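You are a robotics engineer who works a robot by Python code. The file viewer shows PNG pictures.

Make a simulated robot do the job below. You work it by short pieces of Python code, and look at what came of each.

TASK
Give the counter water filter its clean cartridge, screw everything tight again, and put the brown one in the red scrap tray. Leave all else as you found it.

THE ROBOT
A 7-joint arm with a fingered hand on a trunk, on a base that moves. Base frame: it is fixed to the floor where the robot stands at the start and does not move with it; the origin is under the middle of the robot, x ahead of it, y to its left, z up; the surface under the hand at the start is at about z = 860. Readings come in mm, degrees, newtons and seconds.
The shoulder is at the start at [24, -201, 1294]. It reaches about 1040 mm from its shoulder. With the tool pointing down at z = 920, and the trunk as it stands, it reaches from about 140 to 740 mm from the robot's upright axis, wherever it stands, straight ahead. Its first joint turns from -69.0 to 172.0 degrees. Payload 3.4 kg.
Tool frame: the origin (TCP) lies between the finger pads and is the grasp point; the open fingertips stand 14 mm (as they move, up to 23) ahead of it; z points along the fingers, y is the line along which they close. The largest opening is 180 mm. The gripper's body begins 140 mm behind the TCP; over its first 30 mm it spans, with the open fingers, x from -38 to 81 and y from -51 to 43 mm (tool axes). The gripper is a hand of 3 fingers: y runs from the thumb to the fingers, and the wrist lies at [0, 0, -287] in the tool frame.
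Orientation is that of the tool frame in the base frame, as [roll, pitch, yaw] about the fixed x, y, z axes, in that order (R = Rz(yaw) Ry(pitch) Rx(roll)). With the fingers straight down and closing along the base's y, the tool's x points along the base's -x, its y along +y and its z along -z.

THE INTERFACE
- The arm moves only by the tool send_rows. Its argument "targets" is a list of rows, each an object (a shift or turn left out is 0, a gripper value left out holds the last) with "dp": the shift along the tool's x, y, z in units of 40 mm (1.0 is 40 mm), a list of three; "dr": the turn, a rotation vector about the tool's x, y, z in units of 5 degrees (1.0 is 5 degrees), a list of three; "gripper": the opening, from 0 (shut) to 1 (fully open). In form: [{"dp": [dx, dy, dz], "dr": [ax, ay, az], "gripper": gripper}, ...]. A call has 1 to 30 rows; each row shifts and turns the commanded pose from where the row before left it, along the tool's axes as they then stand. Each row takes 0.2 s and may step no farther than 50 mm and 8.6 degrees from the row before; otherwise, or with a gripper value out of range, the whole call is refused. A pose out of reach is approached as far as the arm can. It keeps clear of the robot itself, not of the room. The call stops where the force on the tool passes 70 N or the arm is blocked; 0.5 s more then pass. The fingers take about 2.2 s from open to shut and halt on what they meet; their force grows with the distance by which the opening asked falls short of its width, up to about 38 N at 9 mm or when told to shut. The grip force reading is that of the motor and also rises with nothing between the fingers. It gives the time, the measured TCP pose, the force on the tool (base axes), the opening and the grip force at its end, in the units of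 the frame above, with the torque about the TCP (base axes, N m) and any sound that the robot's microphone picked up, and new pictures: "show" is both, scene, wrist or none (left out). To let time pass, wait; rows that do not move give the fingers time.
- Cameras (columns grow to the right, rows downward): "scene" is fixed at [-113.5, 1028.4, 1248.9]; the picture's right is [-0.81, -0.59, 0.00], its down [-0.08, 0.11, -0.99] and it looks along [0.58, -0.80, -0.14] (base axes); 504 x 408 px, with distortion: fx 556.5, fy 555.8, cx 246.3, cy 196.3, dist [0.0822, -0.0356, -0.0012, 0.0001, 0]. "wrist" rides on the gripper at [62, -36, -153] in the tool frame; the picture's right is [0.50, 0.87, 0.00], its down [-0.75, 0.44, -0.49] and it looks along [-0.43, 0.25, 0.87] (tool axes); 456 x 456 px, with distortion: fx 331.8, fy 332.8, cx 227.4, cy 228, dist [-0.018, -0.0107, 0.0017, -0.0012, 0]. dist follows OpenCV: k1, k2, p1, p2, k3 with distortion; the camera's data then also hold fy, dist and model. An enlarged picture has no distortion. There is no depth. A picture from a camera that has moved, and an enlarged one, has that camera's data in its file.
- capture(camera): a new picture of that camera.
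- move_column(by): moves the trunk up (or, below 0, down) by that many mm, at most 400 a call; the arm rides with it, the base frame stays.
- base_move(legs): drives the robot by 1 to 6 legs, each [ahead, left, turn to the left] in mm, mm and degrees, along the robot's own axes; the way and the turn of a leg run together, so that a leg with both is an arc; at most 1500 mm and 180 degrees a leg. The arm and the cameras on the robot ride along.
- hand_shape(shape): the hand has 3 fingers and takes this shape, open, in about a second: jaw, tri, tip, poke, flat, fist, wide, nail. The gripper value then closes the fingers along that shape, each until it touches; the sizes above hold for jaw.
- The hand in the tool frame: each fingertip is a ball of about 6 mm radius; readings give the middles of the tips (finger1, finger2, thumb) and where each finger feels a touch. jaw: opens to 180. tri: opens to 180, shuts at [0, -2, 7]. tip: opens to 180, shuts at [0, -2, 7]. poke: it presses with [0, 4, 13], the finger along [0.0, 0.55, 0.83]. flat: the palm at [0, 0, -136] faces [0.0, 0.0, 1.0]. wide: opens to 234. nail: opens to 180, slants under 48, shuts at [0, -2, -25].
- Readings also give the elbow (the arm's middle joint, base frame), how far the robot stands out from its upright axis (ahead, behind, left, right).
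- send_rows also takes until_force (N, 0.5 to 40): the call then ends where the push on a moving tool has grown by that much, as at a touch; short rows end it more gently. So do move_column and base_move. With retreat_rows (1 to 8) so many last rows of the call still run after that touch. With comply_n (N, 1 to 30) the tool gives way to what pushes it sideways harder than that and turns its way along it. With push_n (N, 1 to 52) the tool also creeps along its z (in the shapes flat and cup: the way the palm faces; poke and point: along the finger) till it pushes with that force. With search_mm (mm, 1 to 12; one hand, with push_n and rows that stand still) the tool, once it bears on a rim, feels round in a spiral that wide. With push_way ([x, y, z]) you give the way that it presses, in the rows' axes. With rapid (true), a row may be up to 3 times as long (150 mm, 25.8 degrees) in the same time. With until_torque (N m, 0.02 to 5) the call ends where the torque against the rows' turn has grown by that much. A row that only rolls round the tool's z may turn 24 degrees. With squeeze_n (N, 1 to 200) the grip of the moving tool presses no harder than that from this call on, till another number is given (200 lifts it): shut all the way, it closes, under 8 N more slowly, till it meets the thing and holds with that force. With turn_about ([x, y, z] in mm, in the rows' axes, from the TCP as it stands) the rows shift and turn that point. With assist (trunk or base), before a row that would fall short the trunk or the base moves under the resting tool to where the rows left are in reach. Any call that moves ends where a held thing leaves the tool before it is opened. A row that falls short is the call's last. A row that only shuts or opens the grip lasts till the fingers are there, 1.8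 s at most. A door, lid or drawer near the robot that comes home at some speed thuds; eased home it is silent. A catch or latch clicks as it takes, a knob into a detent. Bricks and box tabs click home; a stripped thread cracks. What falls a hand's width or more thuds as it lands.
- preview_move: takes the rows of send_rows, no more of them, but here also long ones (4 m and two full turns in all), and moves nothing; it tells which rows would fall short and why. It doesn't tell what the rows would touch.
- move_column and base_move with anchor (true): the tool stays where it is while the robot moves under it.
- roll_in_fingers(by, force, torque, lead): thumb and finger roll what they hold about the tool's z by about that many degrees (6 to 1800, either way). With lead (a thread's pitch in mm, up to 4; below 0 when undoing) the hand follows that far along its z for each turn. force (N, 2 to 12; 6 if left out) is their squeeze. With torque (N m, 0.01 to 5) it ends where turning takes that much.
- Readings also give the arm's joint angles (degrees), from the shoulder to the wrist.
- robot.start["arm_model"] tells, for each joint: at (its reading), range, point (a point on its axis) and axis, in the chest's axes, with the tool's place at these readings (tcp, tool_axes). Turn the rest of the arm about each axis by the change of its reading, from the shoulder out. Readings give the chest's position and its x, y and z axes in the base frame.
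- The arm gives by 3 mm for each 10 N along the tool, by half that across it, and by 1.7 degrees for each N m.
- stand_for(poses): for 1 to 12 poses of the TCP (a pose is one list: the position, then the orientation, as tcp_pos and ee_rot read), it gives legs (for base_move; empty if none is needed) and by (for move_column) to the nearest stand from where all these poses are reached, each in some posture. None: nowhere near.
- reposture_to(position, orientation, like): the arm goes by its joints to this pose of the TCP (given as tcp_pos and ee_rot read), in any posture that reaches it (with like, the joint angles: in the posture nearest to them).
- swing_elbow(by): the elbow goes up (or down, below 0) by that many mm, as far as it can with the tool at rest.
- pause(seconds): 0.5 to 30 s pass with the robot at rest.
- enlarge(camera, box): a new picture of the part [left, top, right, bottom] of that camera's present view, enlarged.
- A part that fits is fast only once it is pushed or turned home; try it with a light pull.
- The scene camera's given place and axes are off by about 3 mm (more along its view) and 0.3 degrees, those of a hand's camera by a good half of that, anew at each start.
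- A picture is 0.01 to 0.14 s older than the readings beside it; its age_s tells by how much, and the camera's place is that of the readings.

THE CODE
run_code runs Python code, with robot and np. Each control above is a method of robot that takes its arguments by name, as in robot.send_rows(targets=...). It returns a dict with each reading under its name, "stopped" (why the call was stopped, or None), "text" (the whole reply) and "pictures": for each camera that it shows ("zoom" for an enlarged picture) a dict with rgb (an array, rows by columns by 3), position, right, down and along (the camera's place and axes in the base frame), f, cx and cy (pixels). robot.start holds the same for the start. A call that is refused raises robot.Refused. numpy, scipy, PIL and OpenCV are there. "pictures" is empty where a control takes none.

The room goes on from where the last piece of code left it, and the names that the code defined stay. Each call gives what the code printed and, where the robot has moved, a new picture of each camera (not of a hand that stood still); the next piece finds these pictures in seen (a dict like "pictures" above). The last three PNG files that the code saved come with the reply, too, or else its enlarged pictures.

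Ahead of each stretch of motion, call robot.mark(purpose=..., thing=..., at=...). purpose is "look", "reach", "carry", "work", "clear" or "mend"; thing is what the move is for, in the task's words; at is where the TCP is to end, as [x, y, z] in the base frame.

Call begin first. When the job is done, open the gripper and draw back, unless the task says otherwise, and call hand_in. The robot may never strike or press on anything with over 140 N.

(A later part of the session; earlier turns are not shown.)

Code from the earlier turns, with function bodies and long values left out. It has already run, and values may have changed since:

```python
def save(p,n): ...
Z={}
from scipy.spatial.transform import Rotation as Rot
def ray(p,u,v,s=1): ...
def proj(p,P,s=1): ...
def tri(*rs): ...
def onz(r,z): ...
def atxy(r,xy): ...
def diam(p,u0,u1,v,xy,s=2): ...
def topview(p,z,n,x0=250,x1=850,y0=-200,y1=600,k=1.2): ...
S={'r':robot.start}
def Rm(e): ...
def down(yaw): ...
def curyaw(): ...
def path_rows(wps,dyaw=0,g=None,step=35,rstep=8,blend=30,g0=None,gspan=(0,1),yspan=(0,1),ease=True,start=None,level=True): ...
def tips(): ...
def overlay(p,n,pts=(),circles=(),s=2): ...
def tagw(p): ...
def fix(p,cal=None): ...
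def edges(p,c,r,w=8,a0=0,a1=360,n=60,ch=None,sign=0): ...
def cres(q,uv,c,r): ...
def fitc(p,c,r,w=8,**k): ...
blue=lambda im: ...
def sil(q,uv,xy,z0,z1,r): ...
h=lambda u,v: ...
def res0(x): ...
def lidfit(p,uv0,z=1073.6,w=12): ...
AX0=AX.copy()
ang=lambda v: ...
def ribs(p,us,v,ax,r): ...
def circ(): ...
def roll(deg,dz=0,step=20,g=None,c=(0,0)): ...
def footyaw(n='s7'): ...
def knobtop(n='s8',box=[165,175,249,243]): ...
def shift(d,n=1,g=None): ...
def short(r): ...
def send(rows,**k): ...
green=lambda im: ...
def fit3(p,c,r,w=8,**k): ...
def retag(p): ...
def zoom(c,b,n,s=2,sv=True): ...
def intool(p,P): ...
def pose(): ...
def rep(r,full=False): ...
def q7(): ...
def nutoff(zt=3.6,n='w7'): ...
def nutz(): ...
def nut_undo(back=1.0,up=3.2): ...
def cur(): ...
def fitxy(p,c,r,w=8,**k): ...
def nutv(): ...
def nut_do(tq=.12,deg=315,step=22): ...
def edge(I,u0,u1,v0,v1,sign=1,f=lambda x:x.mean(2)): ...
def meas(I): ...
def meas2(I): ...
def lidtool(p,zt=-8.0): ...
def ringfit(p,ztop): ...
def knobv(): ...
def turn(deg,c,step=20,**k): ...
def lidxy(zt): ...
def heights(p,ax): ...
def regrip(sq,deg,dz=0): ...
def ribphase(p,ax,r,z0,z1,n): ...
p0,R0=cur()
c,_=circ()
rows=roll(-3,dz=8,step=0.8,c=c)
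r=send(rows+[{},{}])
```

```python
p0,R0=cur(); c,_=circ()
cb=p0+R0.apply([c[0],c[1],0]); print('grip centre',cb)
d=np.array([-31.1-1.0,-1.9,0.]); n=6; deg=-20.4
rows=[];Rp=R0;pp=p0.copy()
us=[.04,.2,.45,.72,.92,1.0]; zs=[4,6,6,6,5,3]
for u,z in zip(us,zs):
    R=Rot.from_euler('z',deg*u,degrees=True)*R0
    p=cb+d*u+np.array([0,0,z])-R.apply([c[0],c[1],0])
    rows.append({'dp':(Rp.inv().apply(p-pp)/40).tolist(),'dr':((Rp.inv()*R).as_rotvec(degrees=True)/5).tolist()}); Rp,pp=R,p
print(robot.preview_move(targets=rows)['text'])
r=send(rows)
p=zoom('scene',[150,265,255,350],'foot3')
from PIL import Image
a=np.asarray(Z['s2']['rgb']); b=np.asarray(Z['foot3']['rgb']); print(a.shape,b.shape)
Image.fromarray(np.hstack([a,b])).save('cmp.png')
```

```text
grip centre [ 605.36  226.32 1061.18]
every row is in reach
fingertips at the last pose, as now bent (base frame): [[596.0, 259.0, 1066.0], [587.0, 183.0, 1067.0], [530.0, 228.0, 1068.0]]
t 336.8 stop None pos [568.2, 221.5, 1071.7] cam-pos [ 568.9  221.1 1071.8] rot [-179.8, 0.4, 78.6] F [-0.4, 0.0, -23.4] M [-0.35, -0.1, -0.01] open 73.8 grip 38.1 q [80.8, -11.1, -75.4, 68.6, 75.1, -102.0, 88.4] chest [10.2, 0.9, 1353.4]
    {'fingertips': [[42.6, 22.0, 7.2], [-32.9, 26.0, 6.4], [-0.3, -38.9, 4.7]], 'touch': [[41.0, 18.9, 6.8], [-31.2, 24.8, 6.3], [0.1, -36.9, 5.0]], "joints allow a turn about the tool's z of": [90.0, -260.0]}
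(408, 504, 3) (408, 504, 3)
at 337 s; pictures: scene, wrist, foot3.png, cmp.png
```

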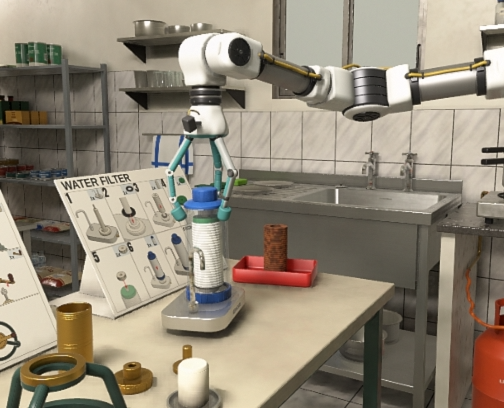

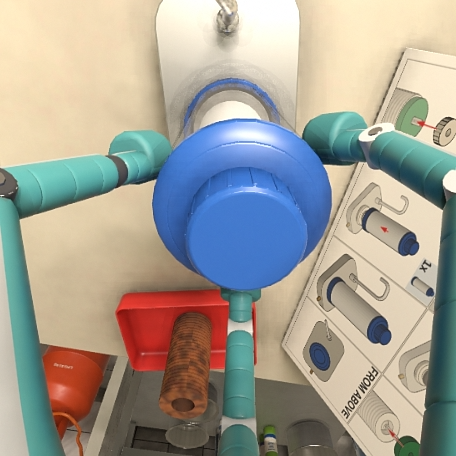

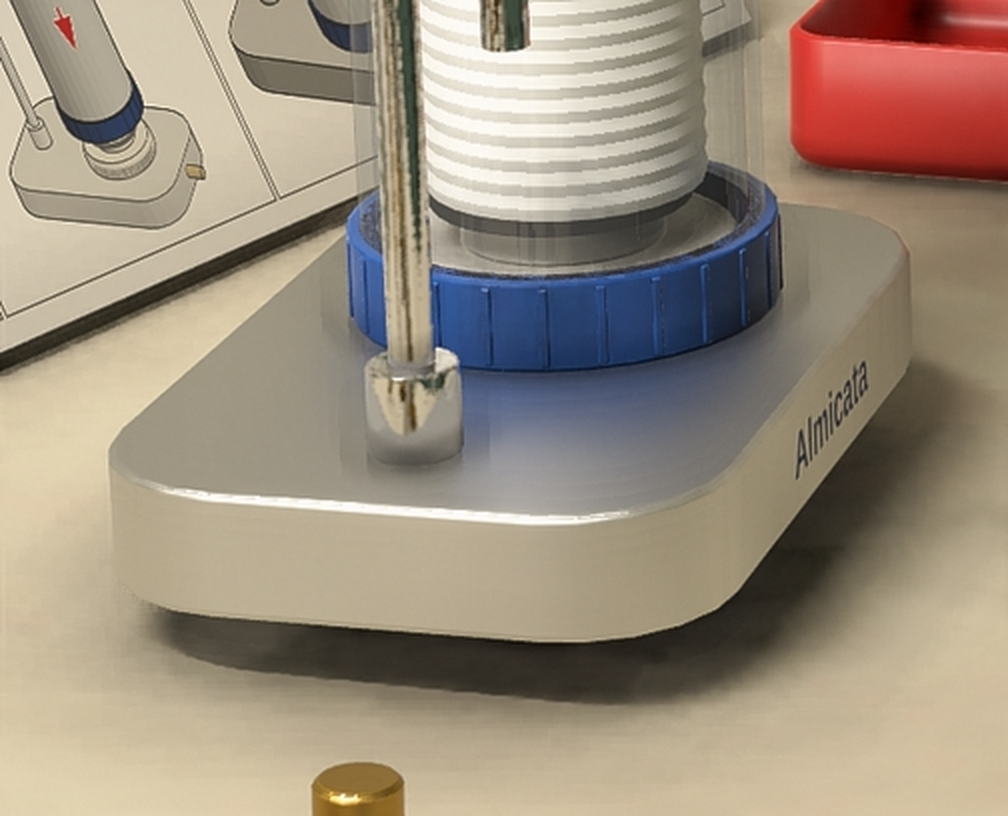

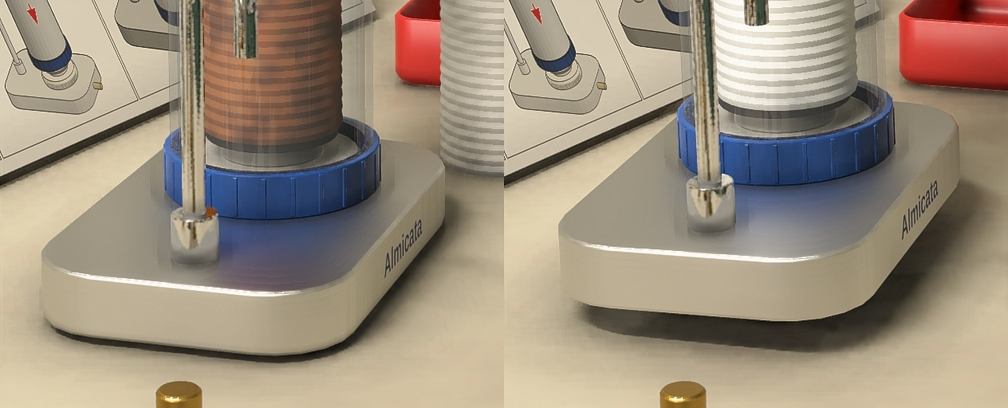

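```python
rows=shift([2.6,4.0,-7],2)+shift([0,0,-14],6)
r=send(rows,until_force=21)
p=zoom('scene',[150,265,255,350],'foot4')
a=np.asarray(Z['s2']['rgb']); b=np.asarray(Z['foot4']['rgb'])
Image.fromarray(np.hstack([a,b])).save('cmp.png')
```

```text
t 339.0 stop None pos [570.7, 221.9, 1059.9] cam-pos [ 570.8  221.4 1058.8] rot [-179.9, -0.1, 78.7] F [-1.4, -6.9, -9.3] M [-0.13, -0.03, 0.07] open 73.5 grip 37.9 q [79.6, -11.4, -76.1, 67.5, 73.8, -100.3, 87.4] chest [6.8, -1.5, 1352.6]
    {'fingertips': [[42.3, 20.9, 6.7], [-34.3, 26.3, 6.7], [-0.3, -38.9, 4.7]], 'touch': [[40.3, 18.5, 6.8], [-31.5, 24.8, 6.8], [0.3, -36.9, 4.9]], "joints allow a turn about the tool's z of": [100.0, -260.0]}
at 339 s; pictures: scene, wrist, foot4.png, cmp.png
```

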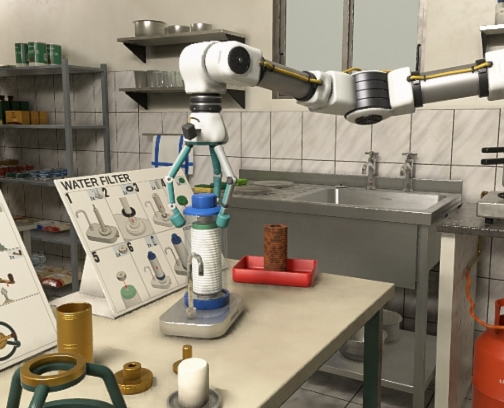

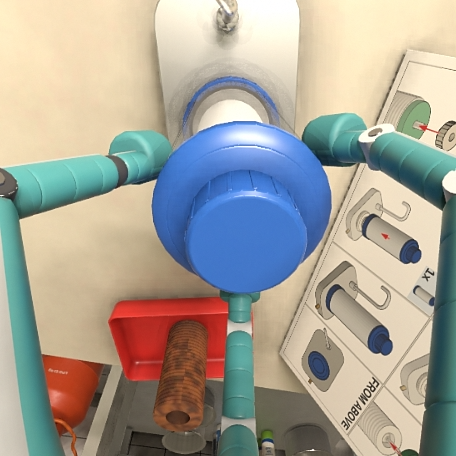

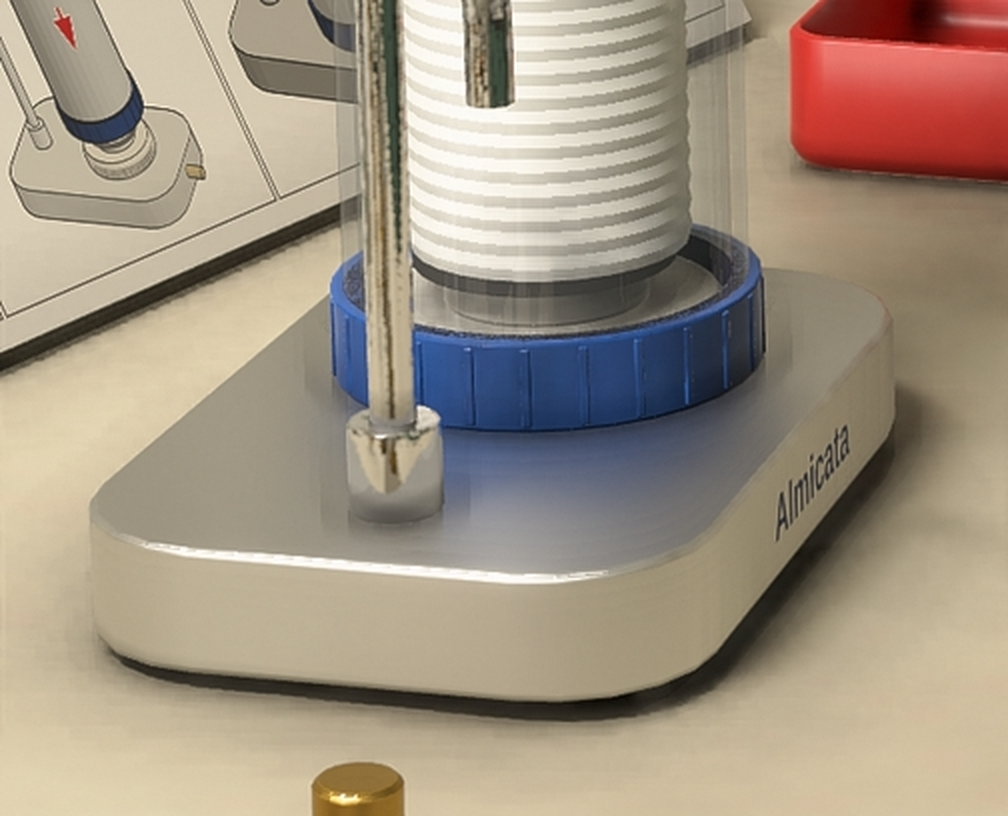

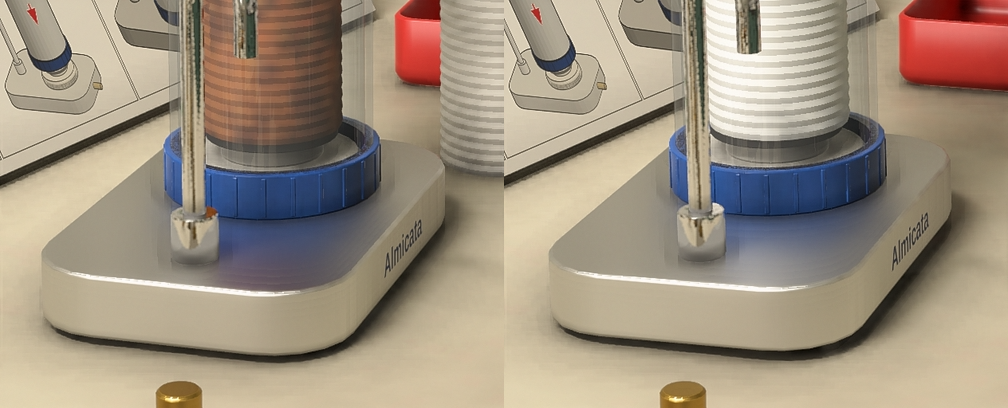

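```python
r=send(shift([-0.6,-3.8,-5.5],3)+[{},{}])
p=zoom('scene',[150,265,255,350],'foot5')
a=np.asarray(Z['s2']['rgb']); b=np.asarray(Z['foot5']['rgb'])
Image.fromarray(np.hstack([a,b])).save('cmp.png')
```

```text
t 340.1 stop None pos [569.2, 219.7, 1056.2] cam-pos [ 568.9  220.  1056.3] rot [179.7, -0.5, 78.9] F [-4.2, -3.4, 0.9] M [-0.09, -0.1, 0.04] open 74.0 grip 38.3 q [79.2, -10.8, -76.1, 68.4, 73.5, -100.1, 87.5] chest [4.5, -1.9, 1352.6]
    {'mean force': [-4.48, -3.75, -0.84], 'fingertips': [[42.0, 19.9, 7.4], [-33.9, 25.1, 6.0], [0.1, -39.7, 5.4]], 'touch': [[40.2, 19.0, 7.0], [-30.9, 24.1, 6.1], [0.5, -37.3, 4.8]], "joints allow a turn about the tool's z of": [100.0, -260.0]}
at 340 s; pictures: scene, wrist, foot5.png, cmp.png
```

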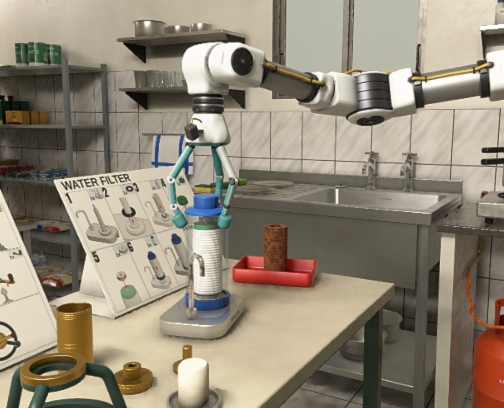

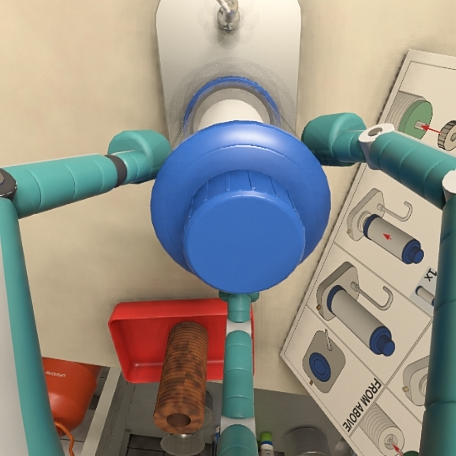

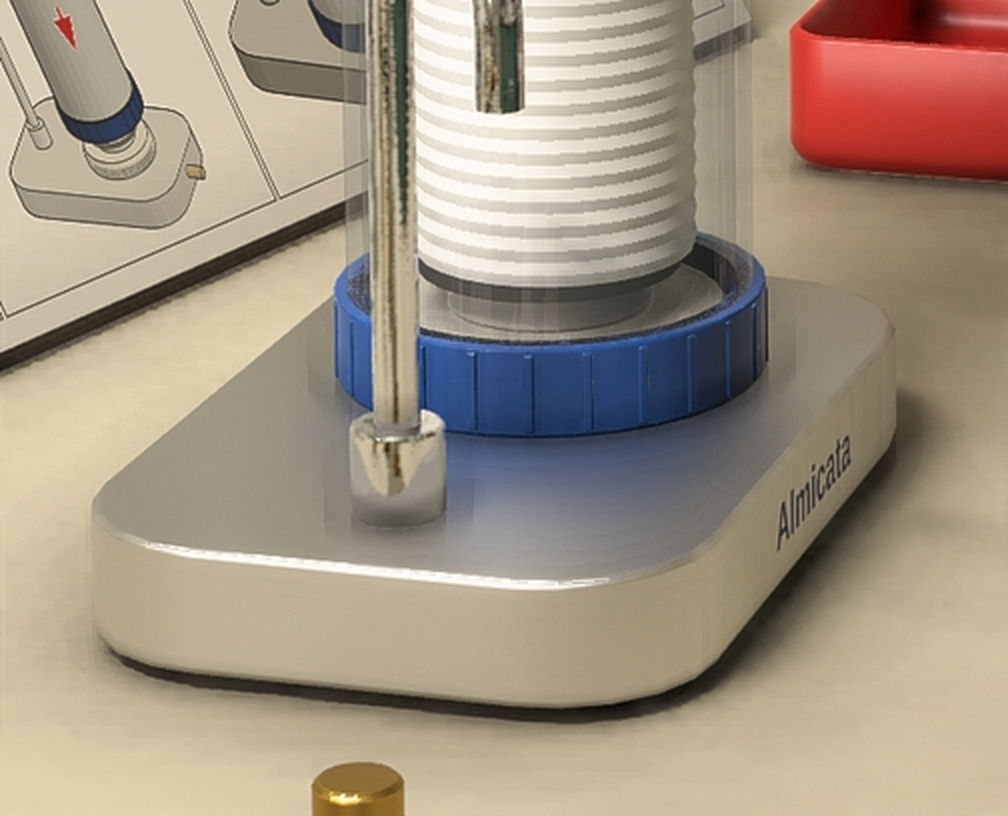

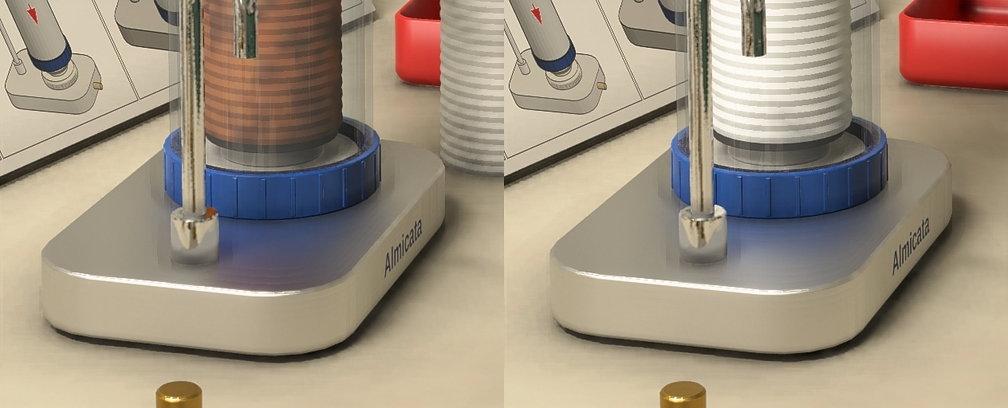

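```python
knobv()
AXn=np.array(AX0)+np.array([-1.2,-0.9])
print(heights(Z['s1'],np.array(AX0)),heights(Z['s8'],AXn))
print(ribphase(Z['s1'],np.array(AX0),24.2,1086,1097,16),ribphase(Z['s8'],AXn,24.2,1086,1097,16))
a=np.asarray(Z['s1']['rgb']); b=np.asarray(Z['s8']['rgb'])
Image.fromarray(np.hstack([a,b])).save('cmp.png')
p0,R0=cur()
wps=[[p0[0]-1,p0[1]-1,1160],[470,170,1200]]
rows=path_rows(wps,dyaw=20,step=35,blend=35,yspan=(.4,1))
print(robot.preview_move(targets=rows)['text'])
print(robot.start['tcp_pos'],robot.start['ee_rot'])
```

```text
{'knobtop': 1102.38, 'lidbot': 1068.64, 'greenbot': 1039.11, 'greentop': 1048.11} {'knobtop': 1102.66, 'lidbot': 1069.07, 'greenbot': 1039.77, 'greentop': 1048.49}
21.346209928290808 9.595624773133206
every row is in reach
fingertips at the last pose, as now bent (base frame): [[486.0, 217.0, 1184.0], [502.0, 143.0, 1186.0], [433.0, 166.0, 1187.0]]
[487.5, 191.8, 1244.8] [179.9, -0.1, 179.9]
at 340 s; pictures: scene, wrist, s8.png, cmp.png
```

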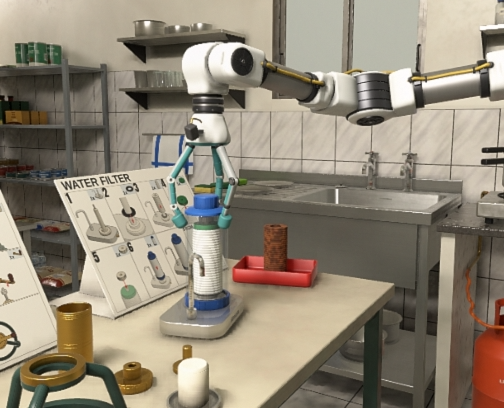

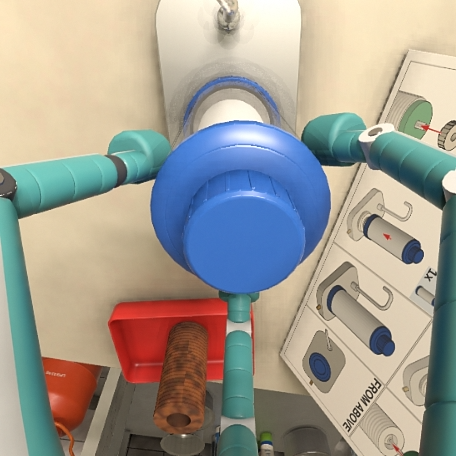

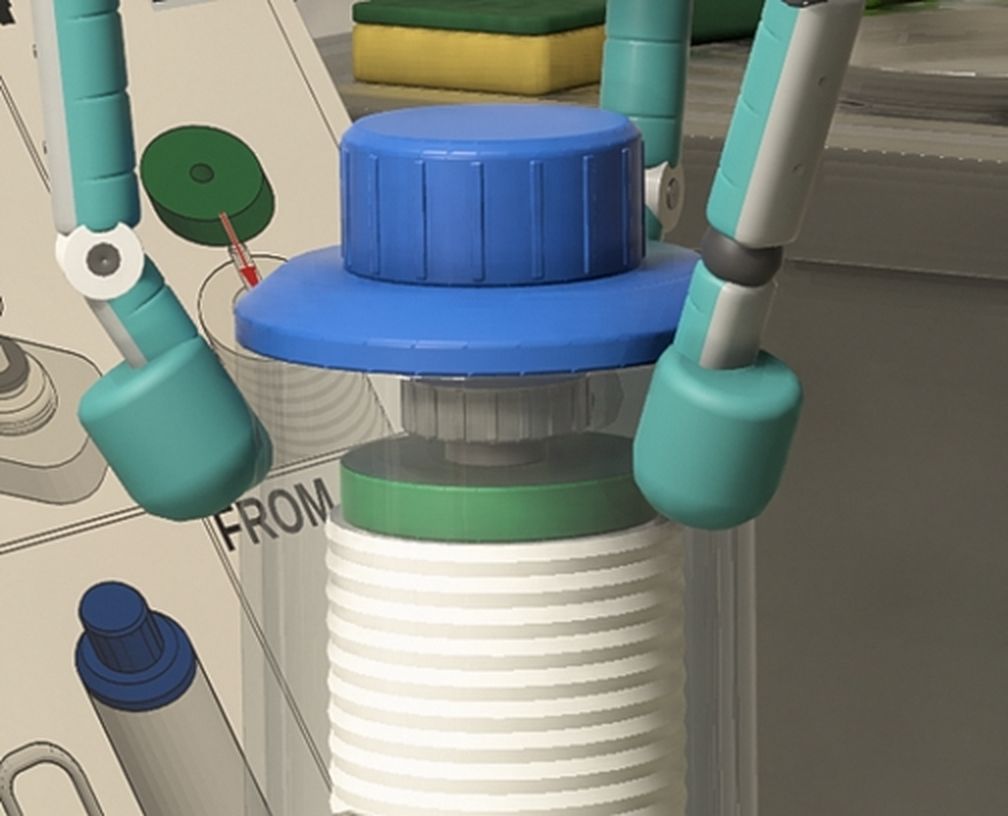

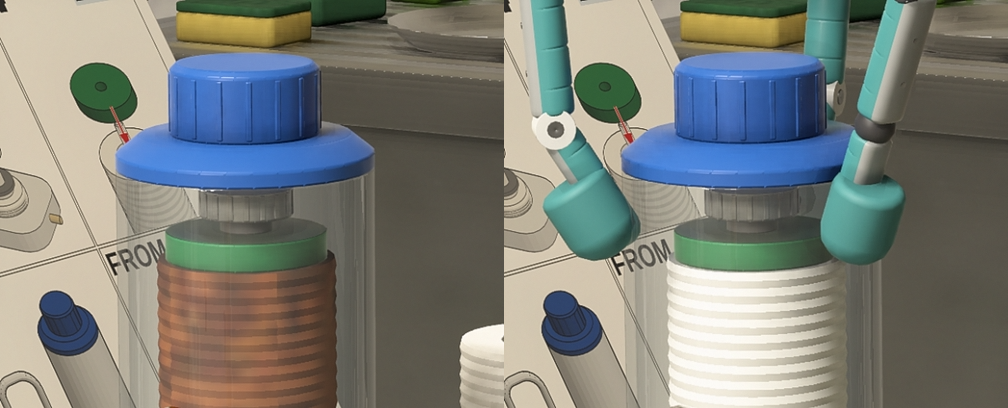

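```python
robot.mark(purpose='clear',thing='counter water filter',at=[470,170,1200])
p0,R0=cur()
rows=shift([-1.5,-1.3,0],1,g=80)+[{'gripper':116/180}]
r=send(rows)
print(circ(), lidtool.__doc__)
if r['opening']>108 and np.linalg.norm(r['contact_force'])<4:
    p0,R0=cur()
    wps=[[p0[0],p0[1],1165],[470,170,1200]]
    rows=path_rows(wps,dyaw=20,g=150,g0=116,gspan=(0,.6),step=35,blend=35,yspan=(.4,1))
    r=send(rows)
    print(r['text'])
    zoom('scene',[120,150,340,380],'final1')
```

```text
t 341.6 stop None pos [568.2, 217.6, 1047.5] cam-pos [ 568.2  218.8 1046.1] rot [179.9, 0.2, 78.8] F [-0.2, 0.7, 0.0] M [-0.01, -0.01, 0.0] open 114.8 grip 0.1 q [78.5, -10.7, -76.7, 68.5, 73.1, -99.9, 87.6] chest [4.6, 0.0, 1352.7]
    {'fingertips': [[56.6, 32.7, 7.2], [-54.9, 33.1, 7.1], [0.0, -64.4, 7.1]], "joints allow a turn about the tool's z of": [90.0, -260.0]}
(array([0.73, 0.22]), np.float64(64.62321569087102)) lid centre in the tool frame; zt: tool z of the lid rim's upper edge
t 343.8 stop None pos [470.6, 171.0, 1201.4] cam-pos [ 469.   170.8 1200.4] rot [-179.9, 0.0, 98.6] F [-0.4, -0.1, -0.4] M [0.02, 0.0, 0.01] open 150.3 grip 0.2 q [101.0, 2.2, -80.0, 95.3, 101.7, -99.3, 86.4] chest [5.6, -1.0, 1348.1]
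    {'fingertips': [[70.7, 40.6, 6.3], [-70.1, 41.5, 7.6], [0.1, -81.2, 7.7]], "joints allow a turn about the tool's z of": [90.0, -260.0]}
clock: 343.8
tcp_pos: [470.6, 171.0, 1201.4]
ee_rot: [-179.9, 0.0, 98.6]
contact_force: [-0.4, -0.1, -0.4]
moment: [0.02, 0.0, 0.01]
opening: 150.3
gripper_force: 0.2
shape: tip
fingertips: [[70.7, 40.6, 6.3], [-70.1, 41.5, 7.6], [0.1, -81.2, 7.7]]
joint angles: [101.0, 2.2, -80.0, 95.3, 101.7, -99.3, 86.4]
elbow: [403.5, -187.4, 1425.9]
joints allow a turn about the tool's z of: [90.0, -260.0]
trunk travel left (down, up): [-453.0, 90.0]
robot x, y, heading: [-1.7, -1.0, 0.1]
stands out: [536.0, 259.0, 262.0, 268.0]
chest position: [5.6, -1.0, 1348.1]
chest axes: [[1.0, 0.0, -0.0073], [0.0, 1.0, 0.0014], [0.0073, -0.0014, 1.0]]
at 344 s; pictures: scene, wrist, final1.png
```

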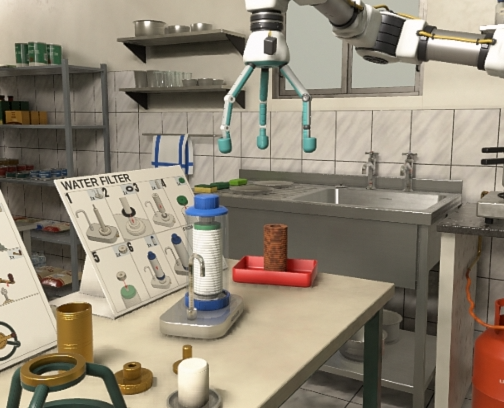

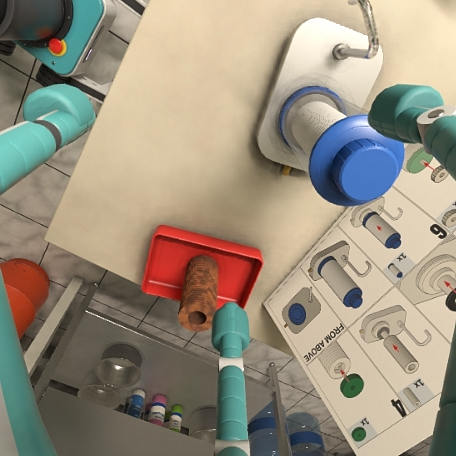

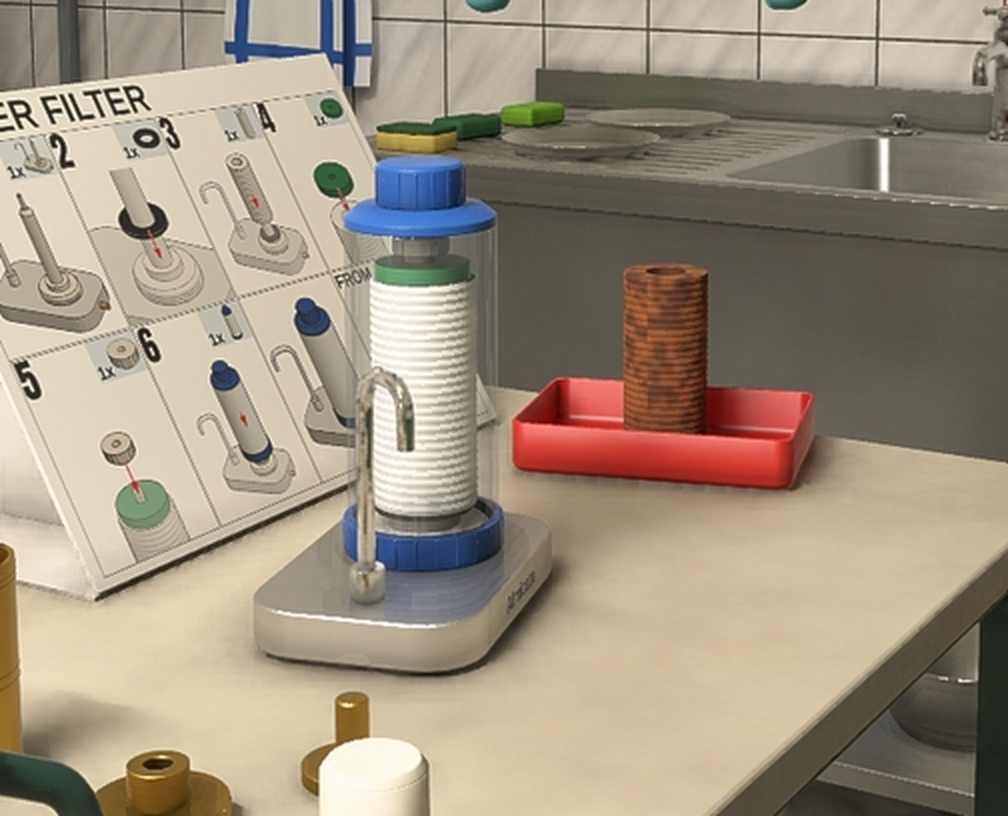

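```python
knobv()
print(heights(Z['s1'],np.array(AX0)),heights(Z['s8'],np.array(AX0)+np.array([-2,-1.4])))
zoom('scene',[150,265,255,350],'foot6')
top=np.hstack([np.asarray(Z['s1']['rgb']),np.asarray(Z['s8']['rgb'])])
bot=np.hstack([np.asarray(Z['s2']['rgb']),np.asarray(Z['foot6']['rgb'])])
Image.fromarray(np.vstack([top,bot])).save('cmp.png')
a=np.asarray(robot.start['pictures']['scene']['rgb']); b=np.asarray(seen['scene']['rgb'])
Image.fromarray(np.hstack([a,b])).resize((1512,612)).save('cmp2.png')
```

```text
{'knobtop': 1102.38, 'lidbot': 1068.64, 'greenbot': 1039.11, 'greentop': 1048.11} {'knobtop': 1102.45, 'lidbot': 1068.77, 'greenbot': 1039.56, 'greentop': 1048.23}
at 344 s; pictures: foot6.png, cmp.png, cmp2.png
```

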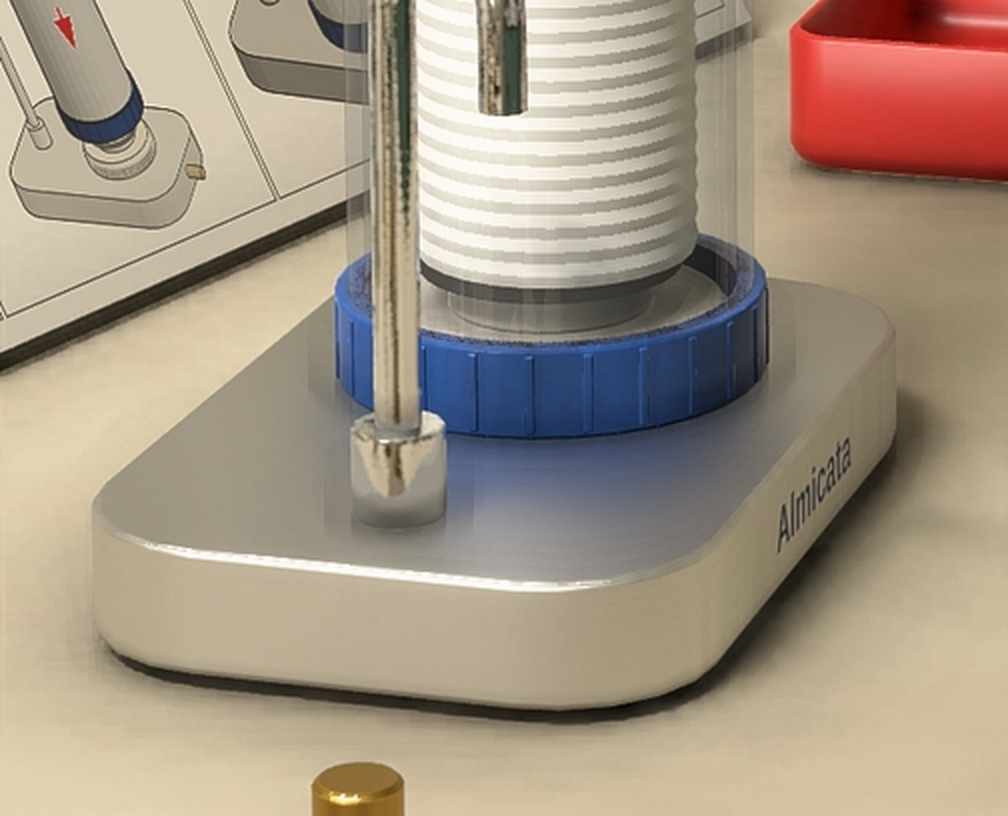

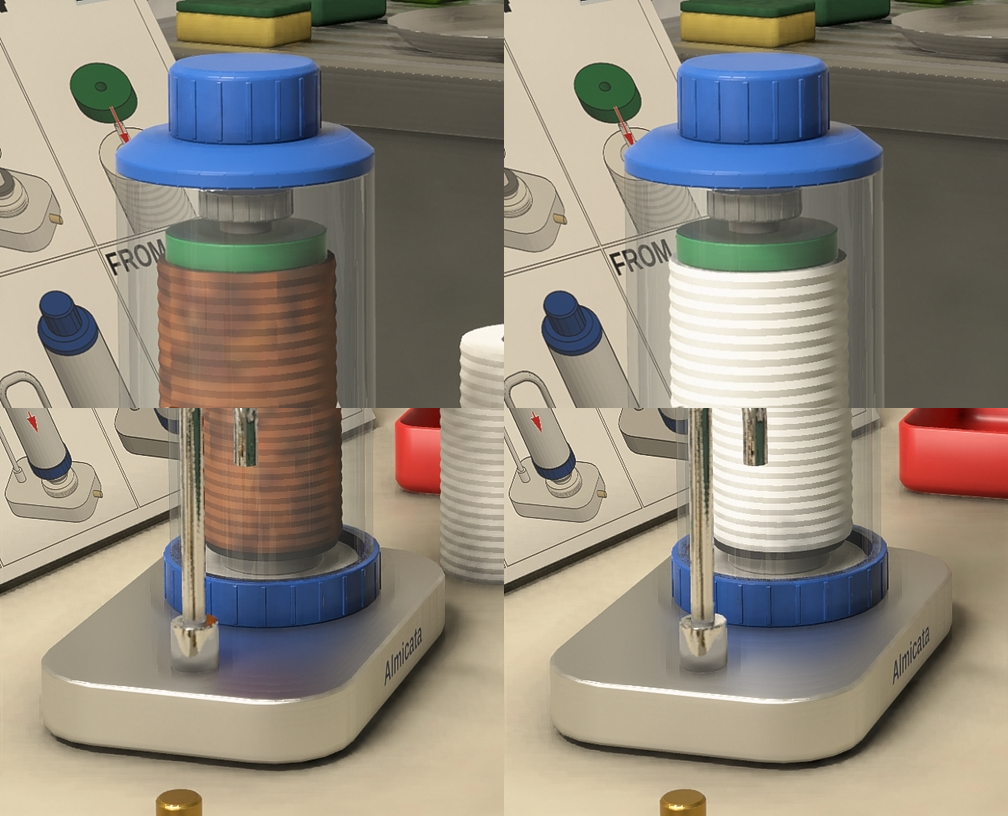

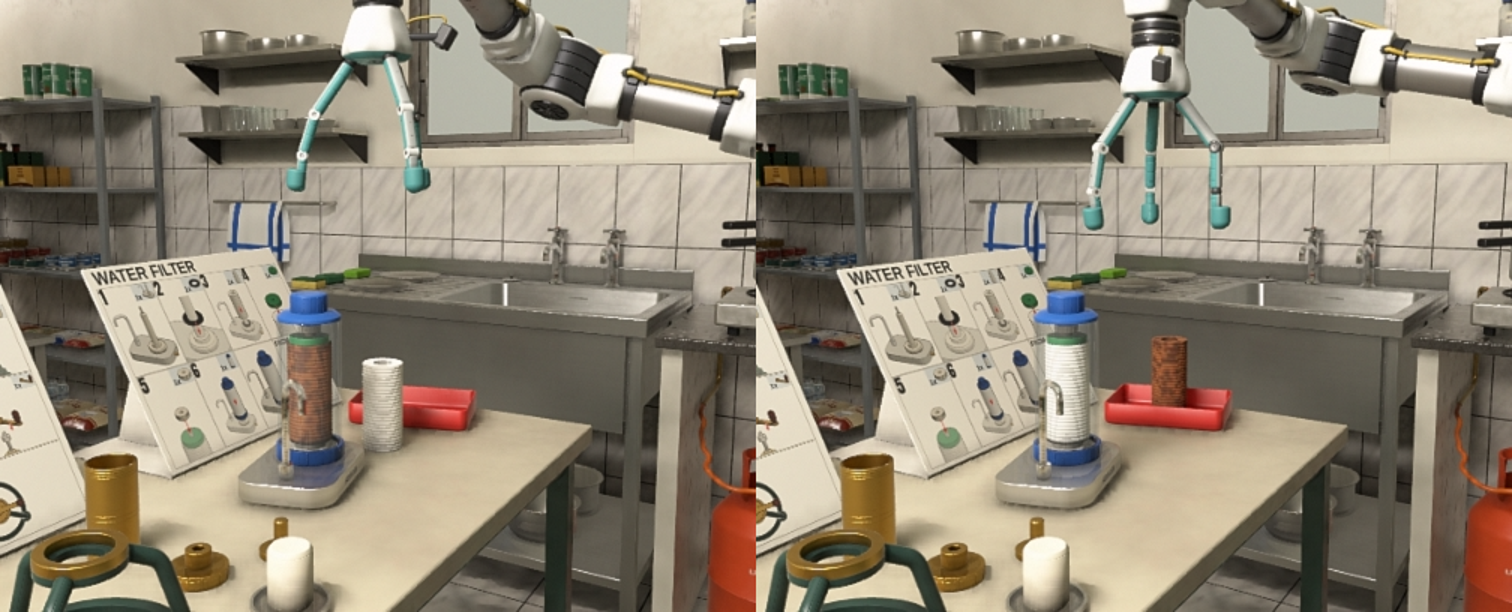

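Request:
hand_in()

```text
Handed in.
```

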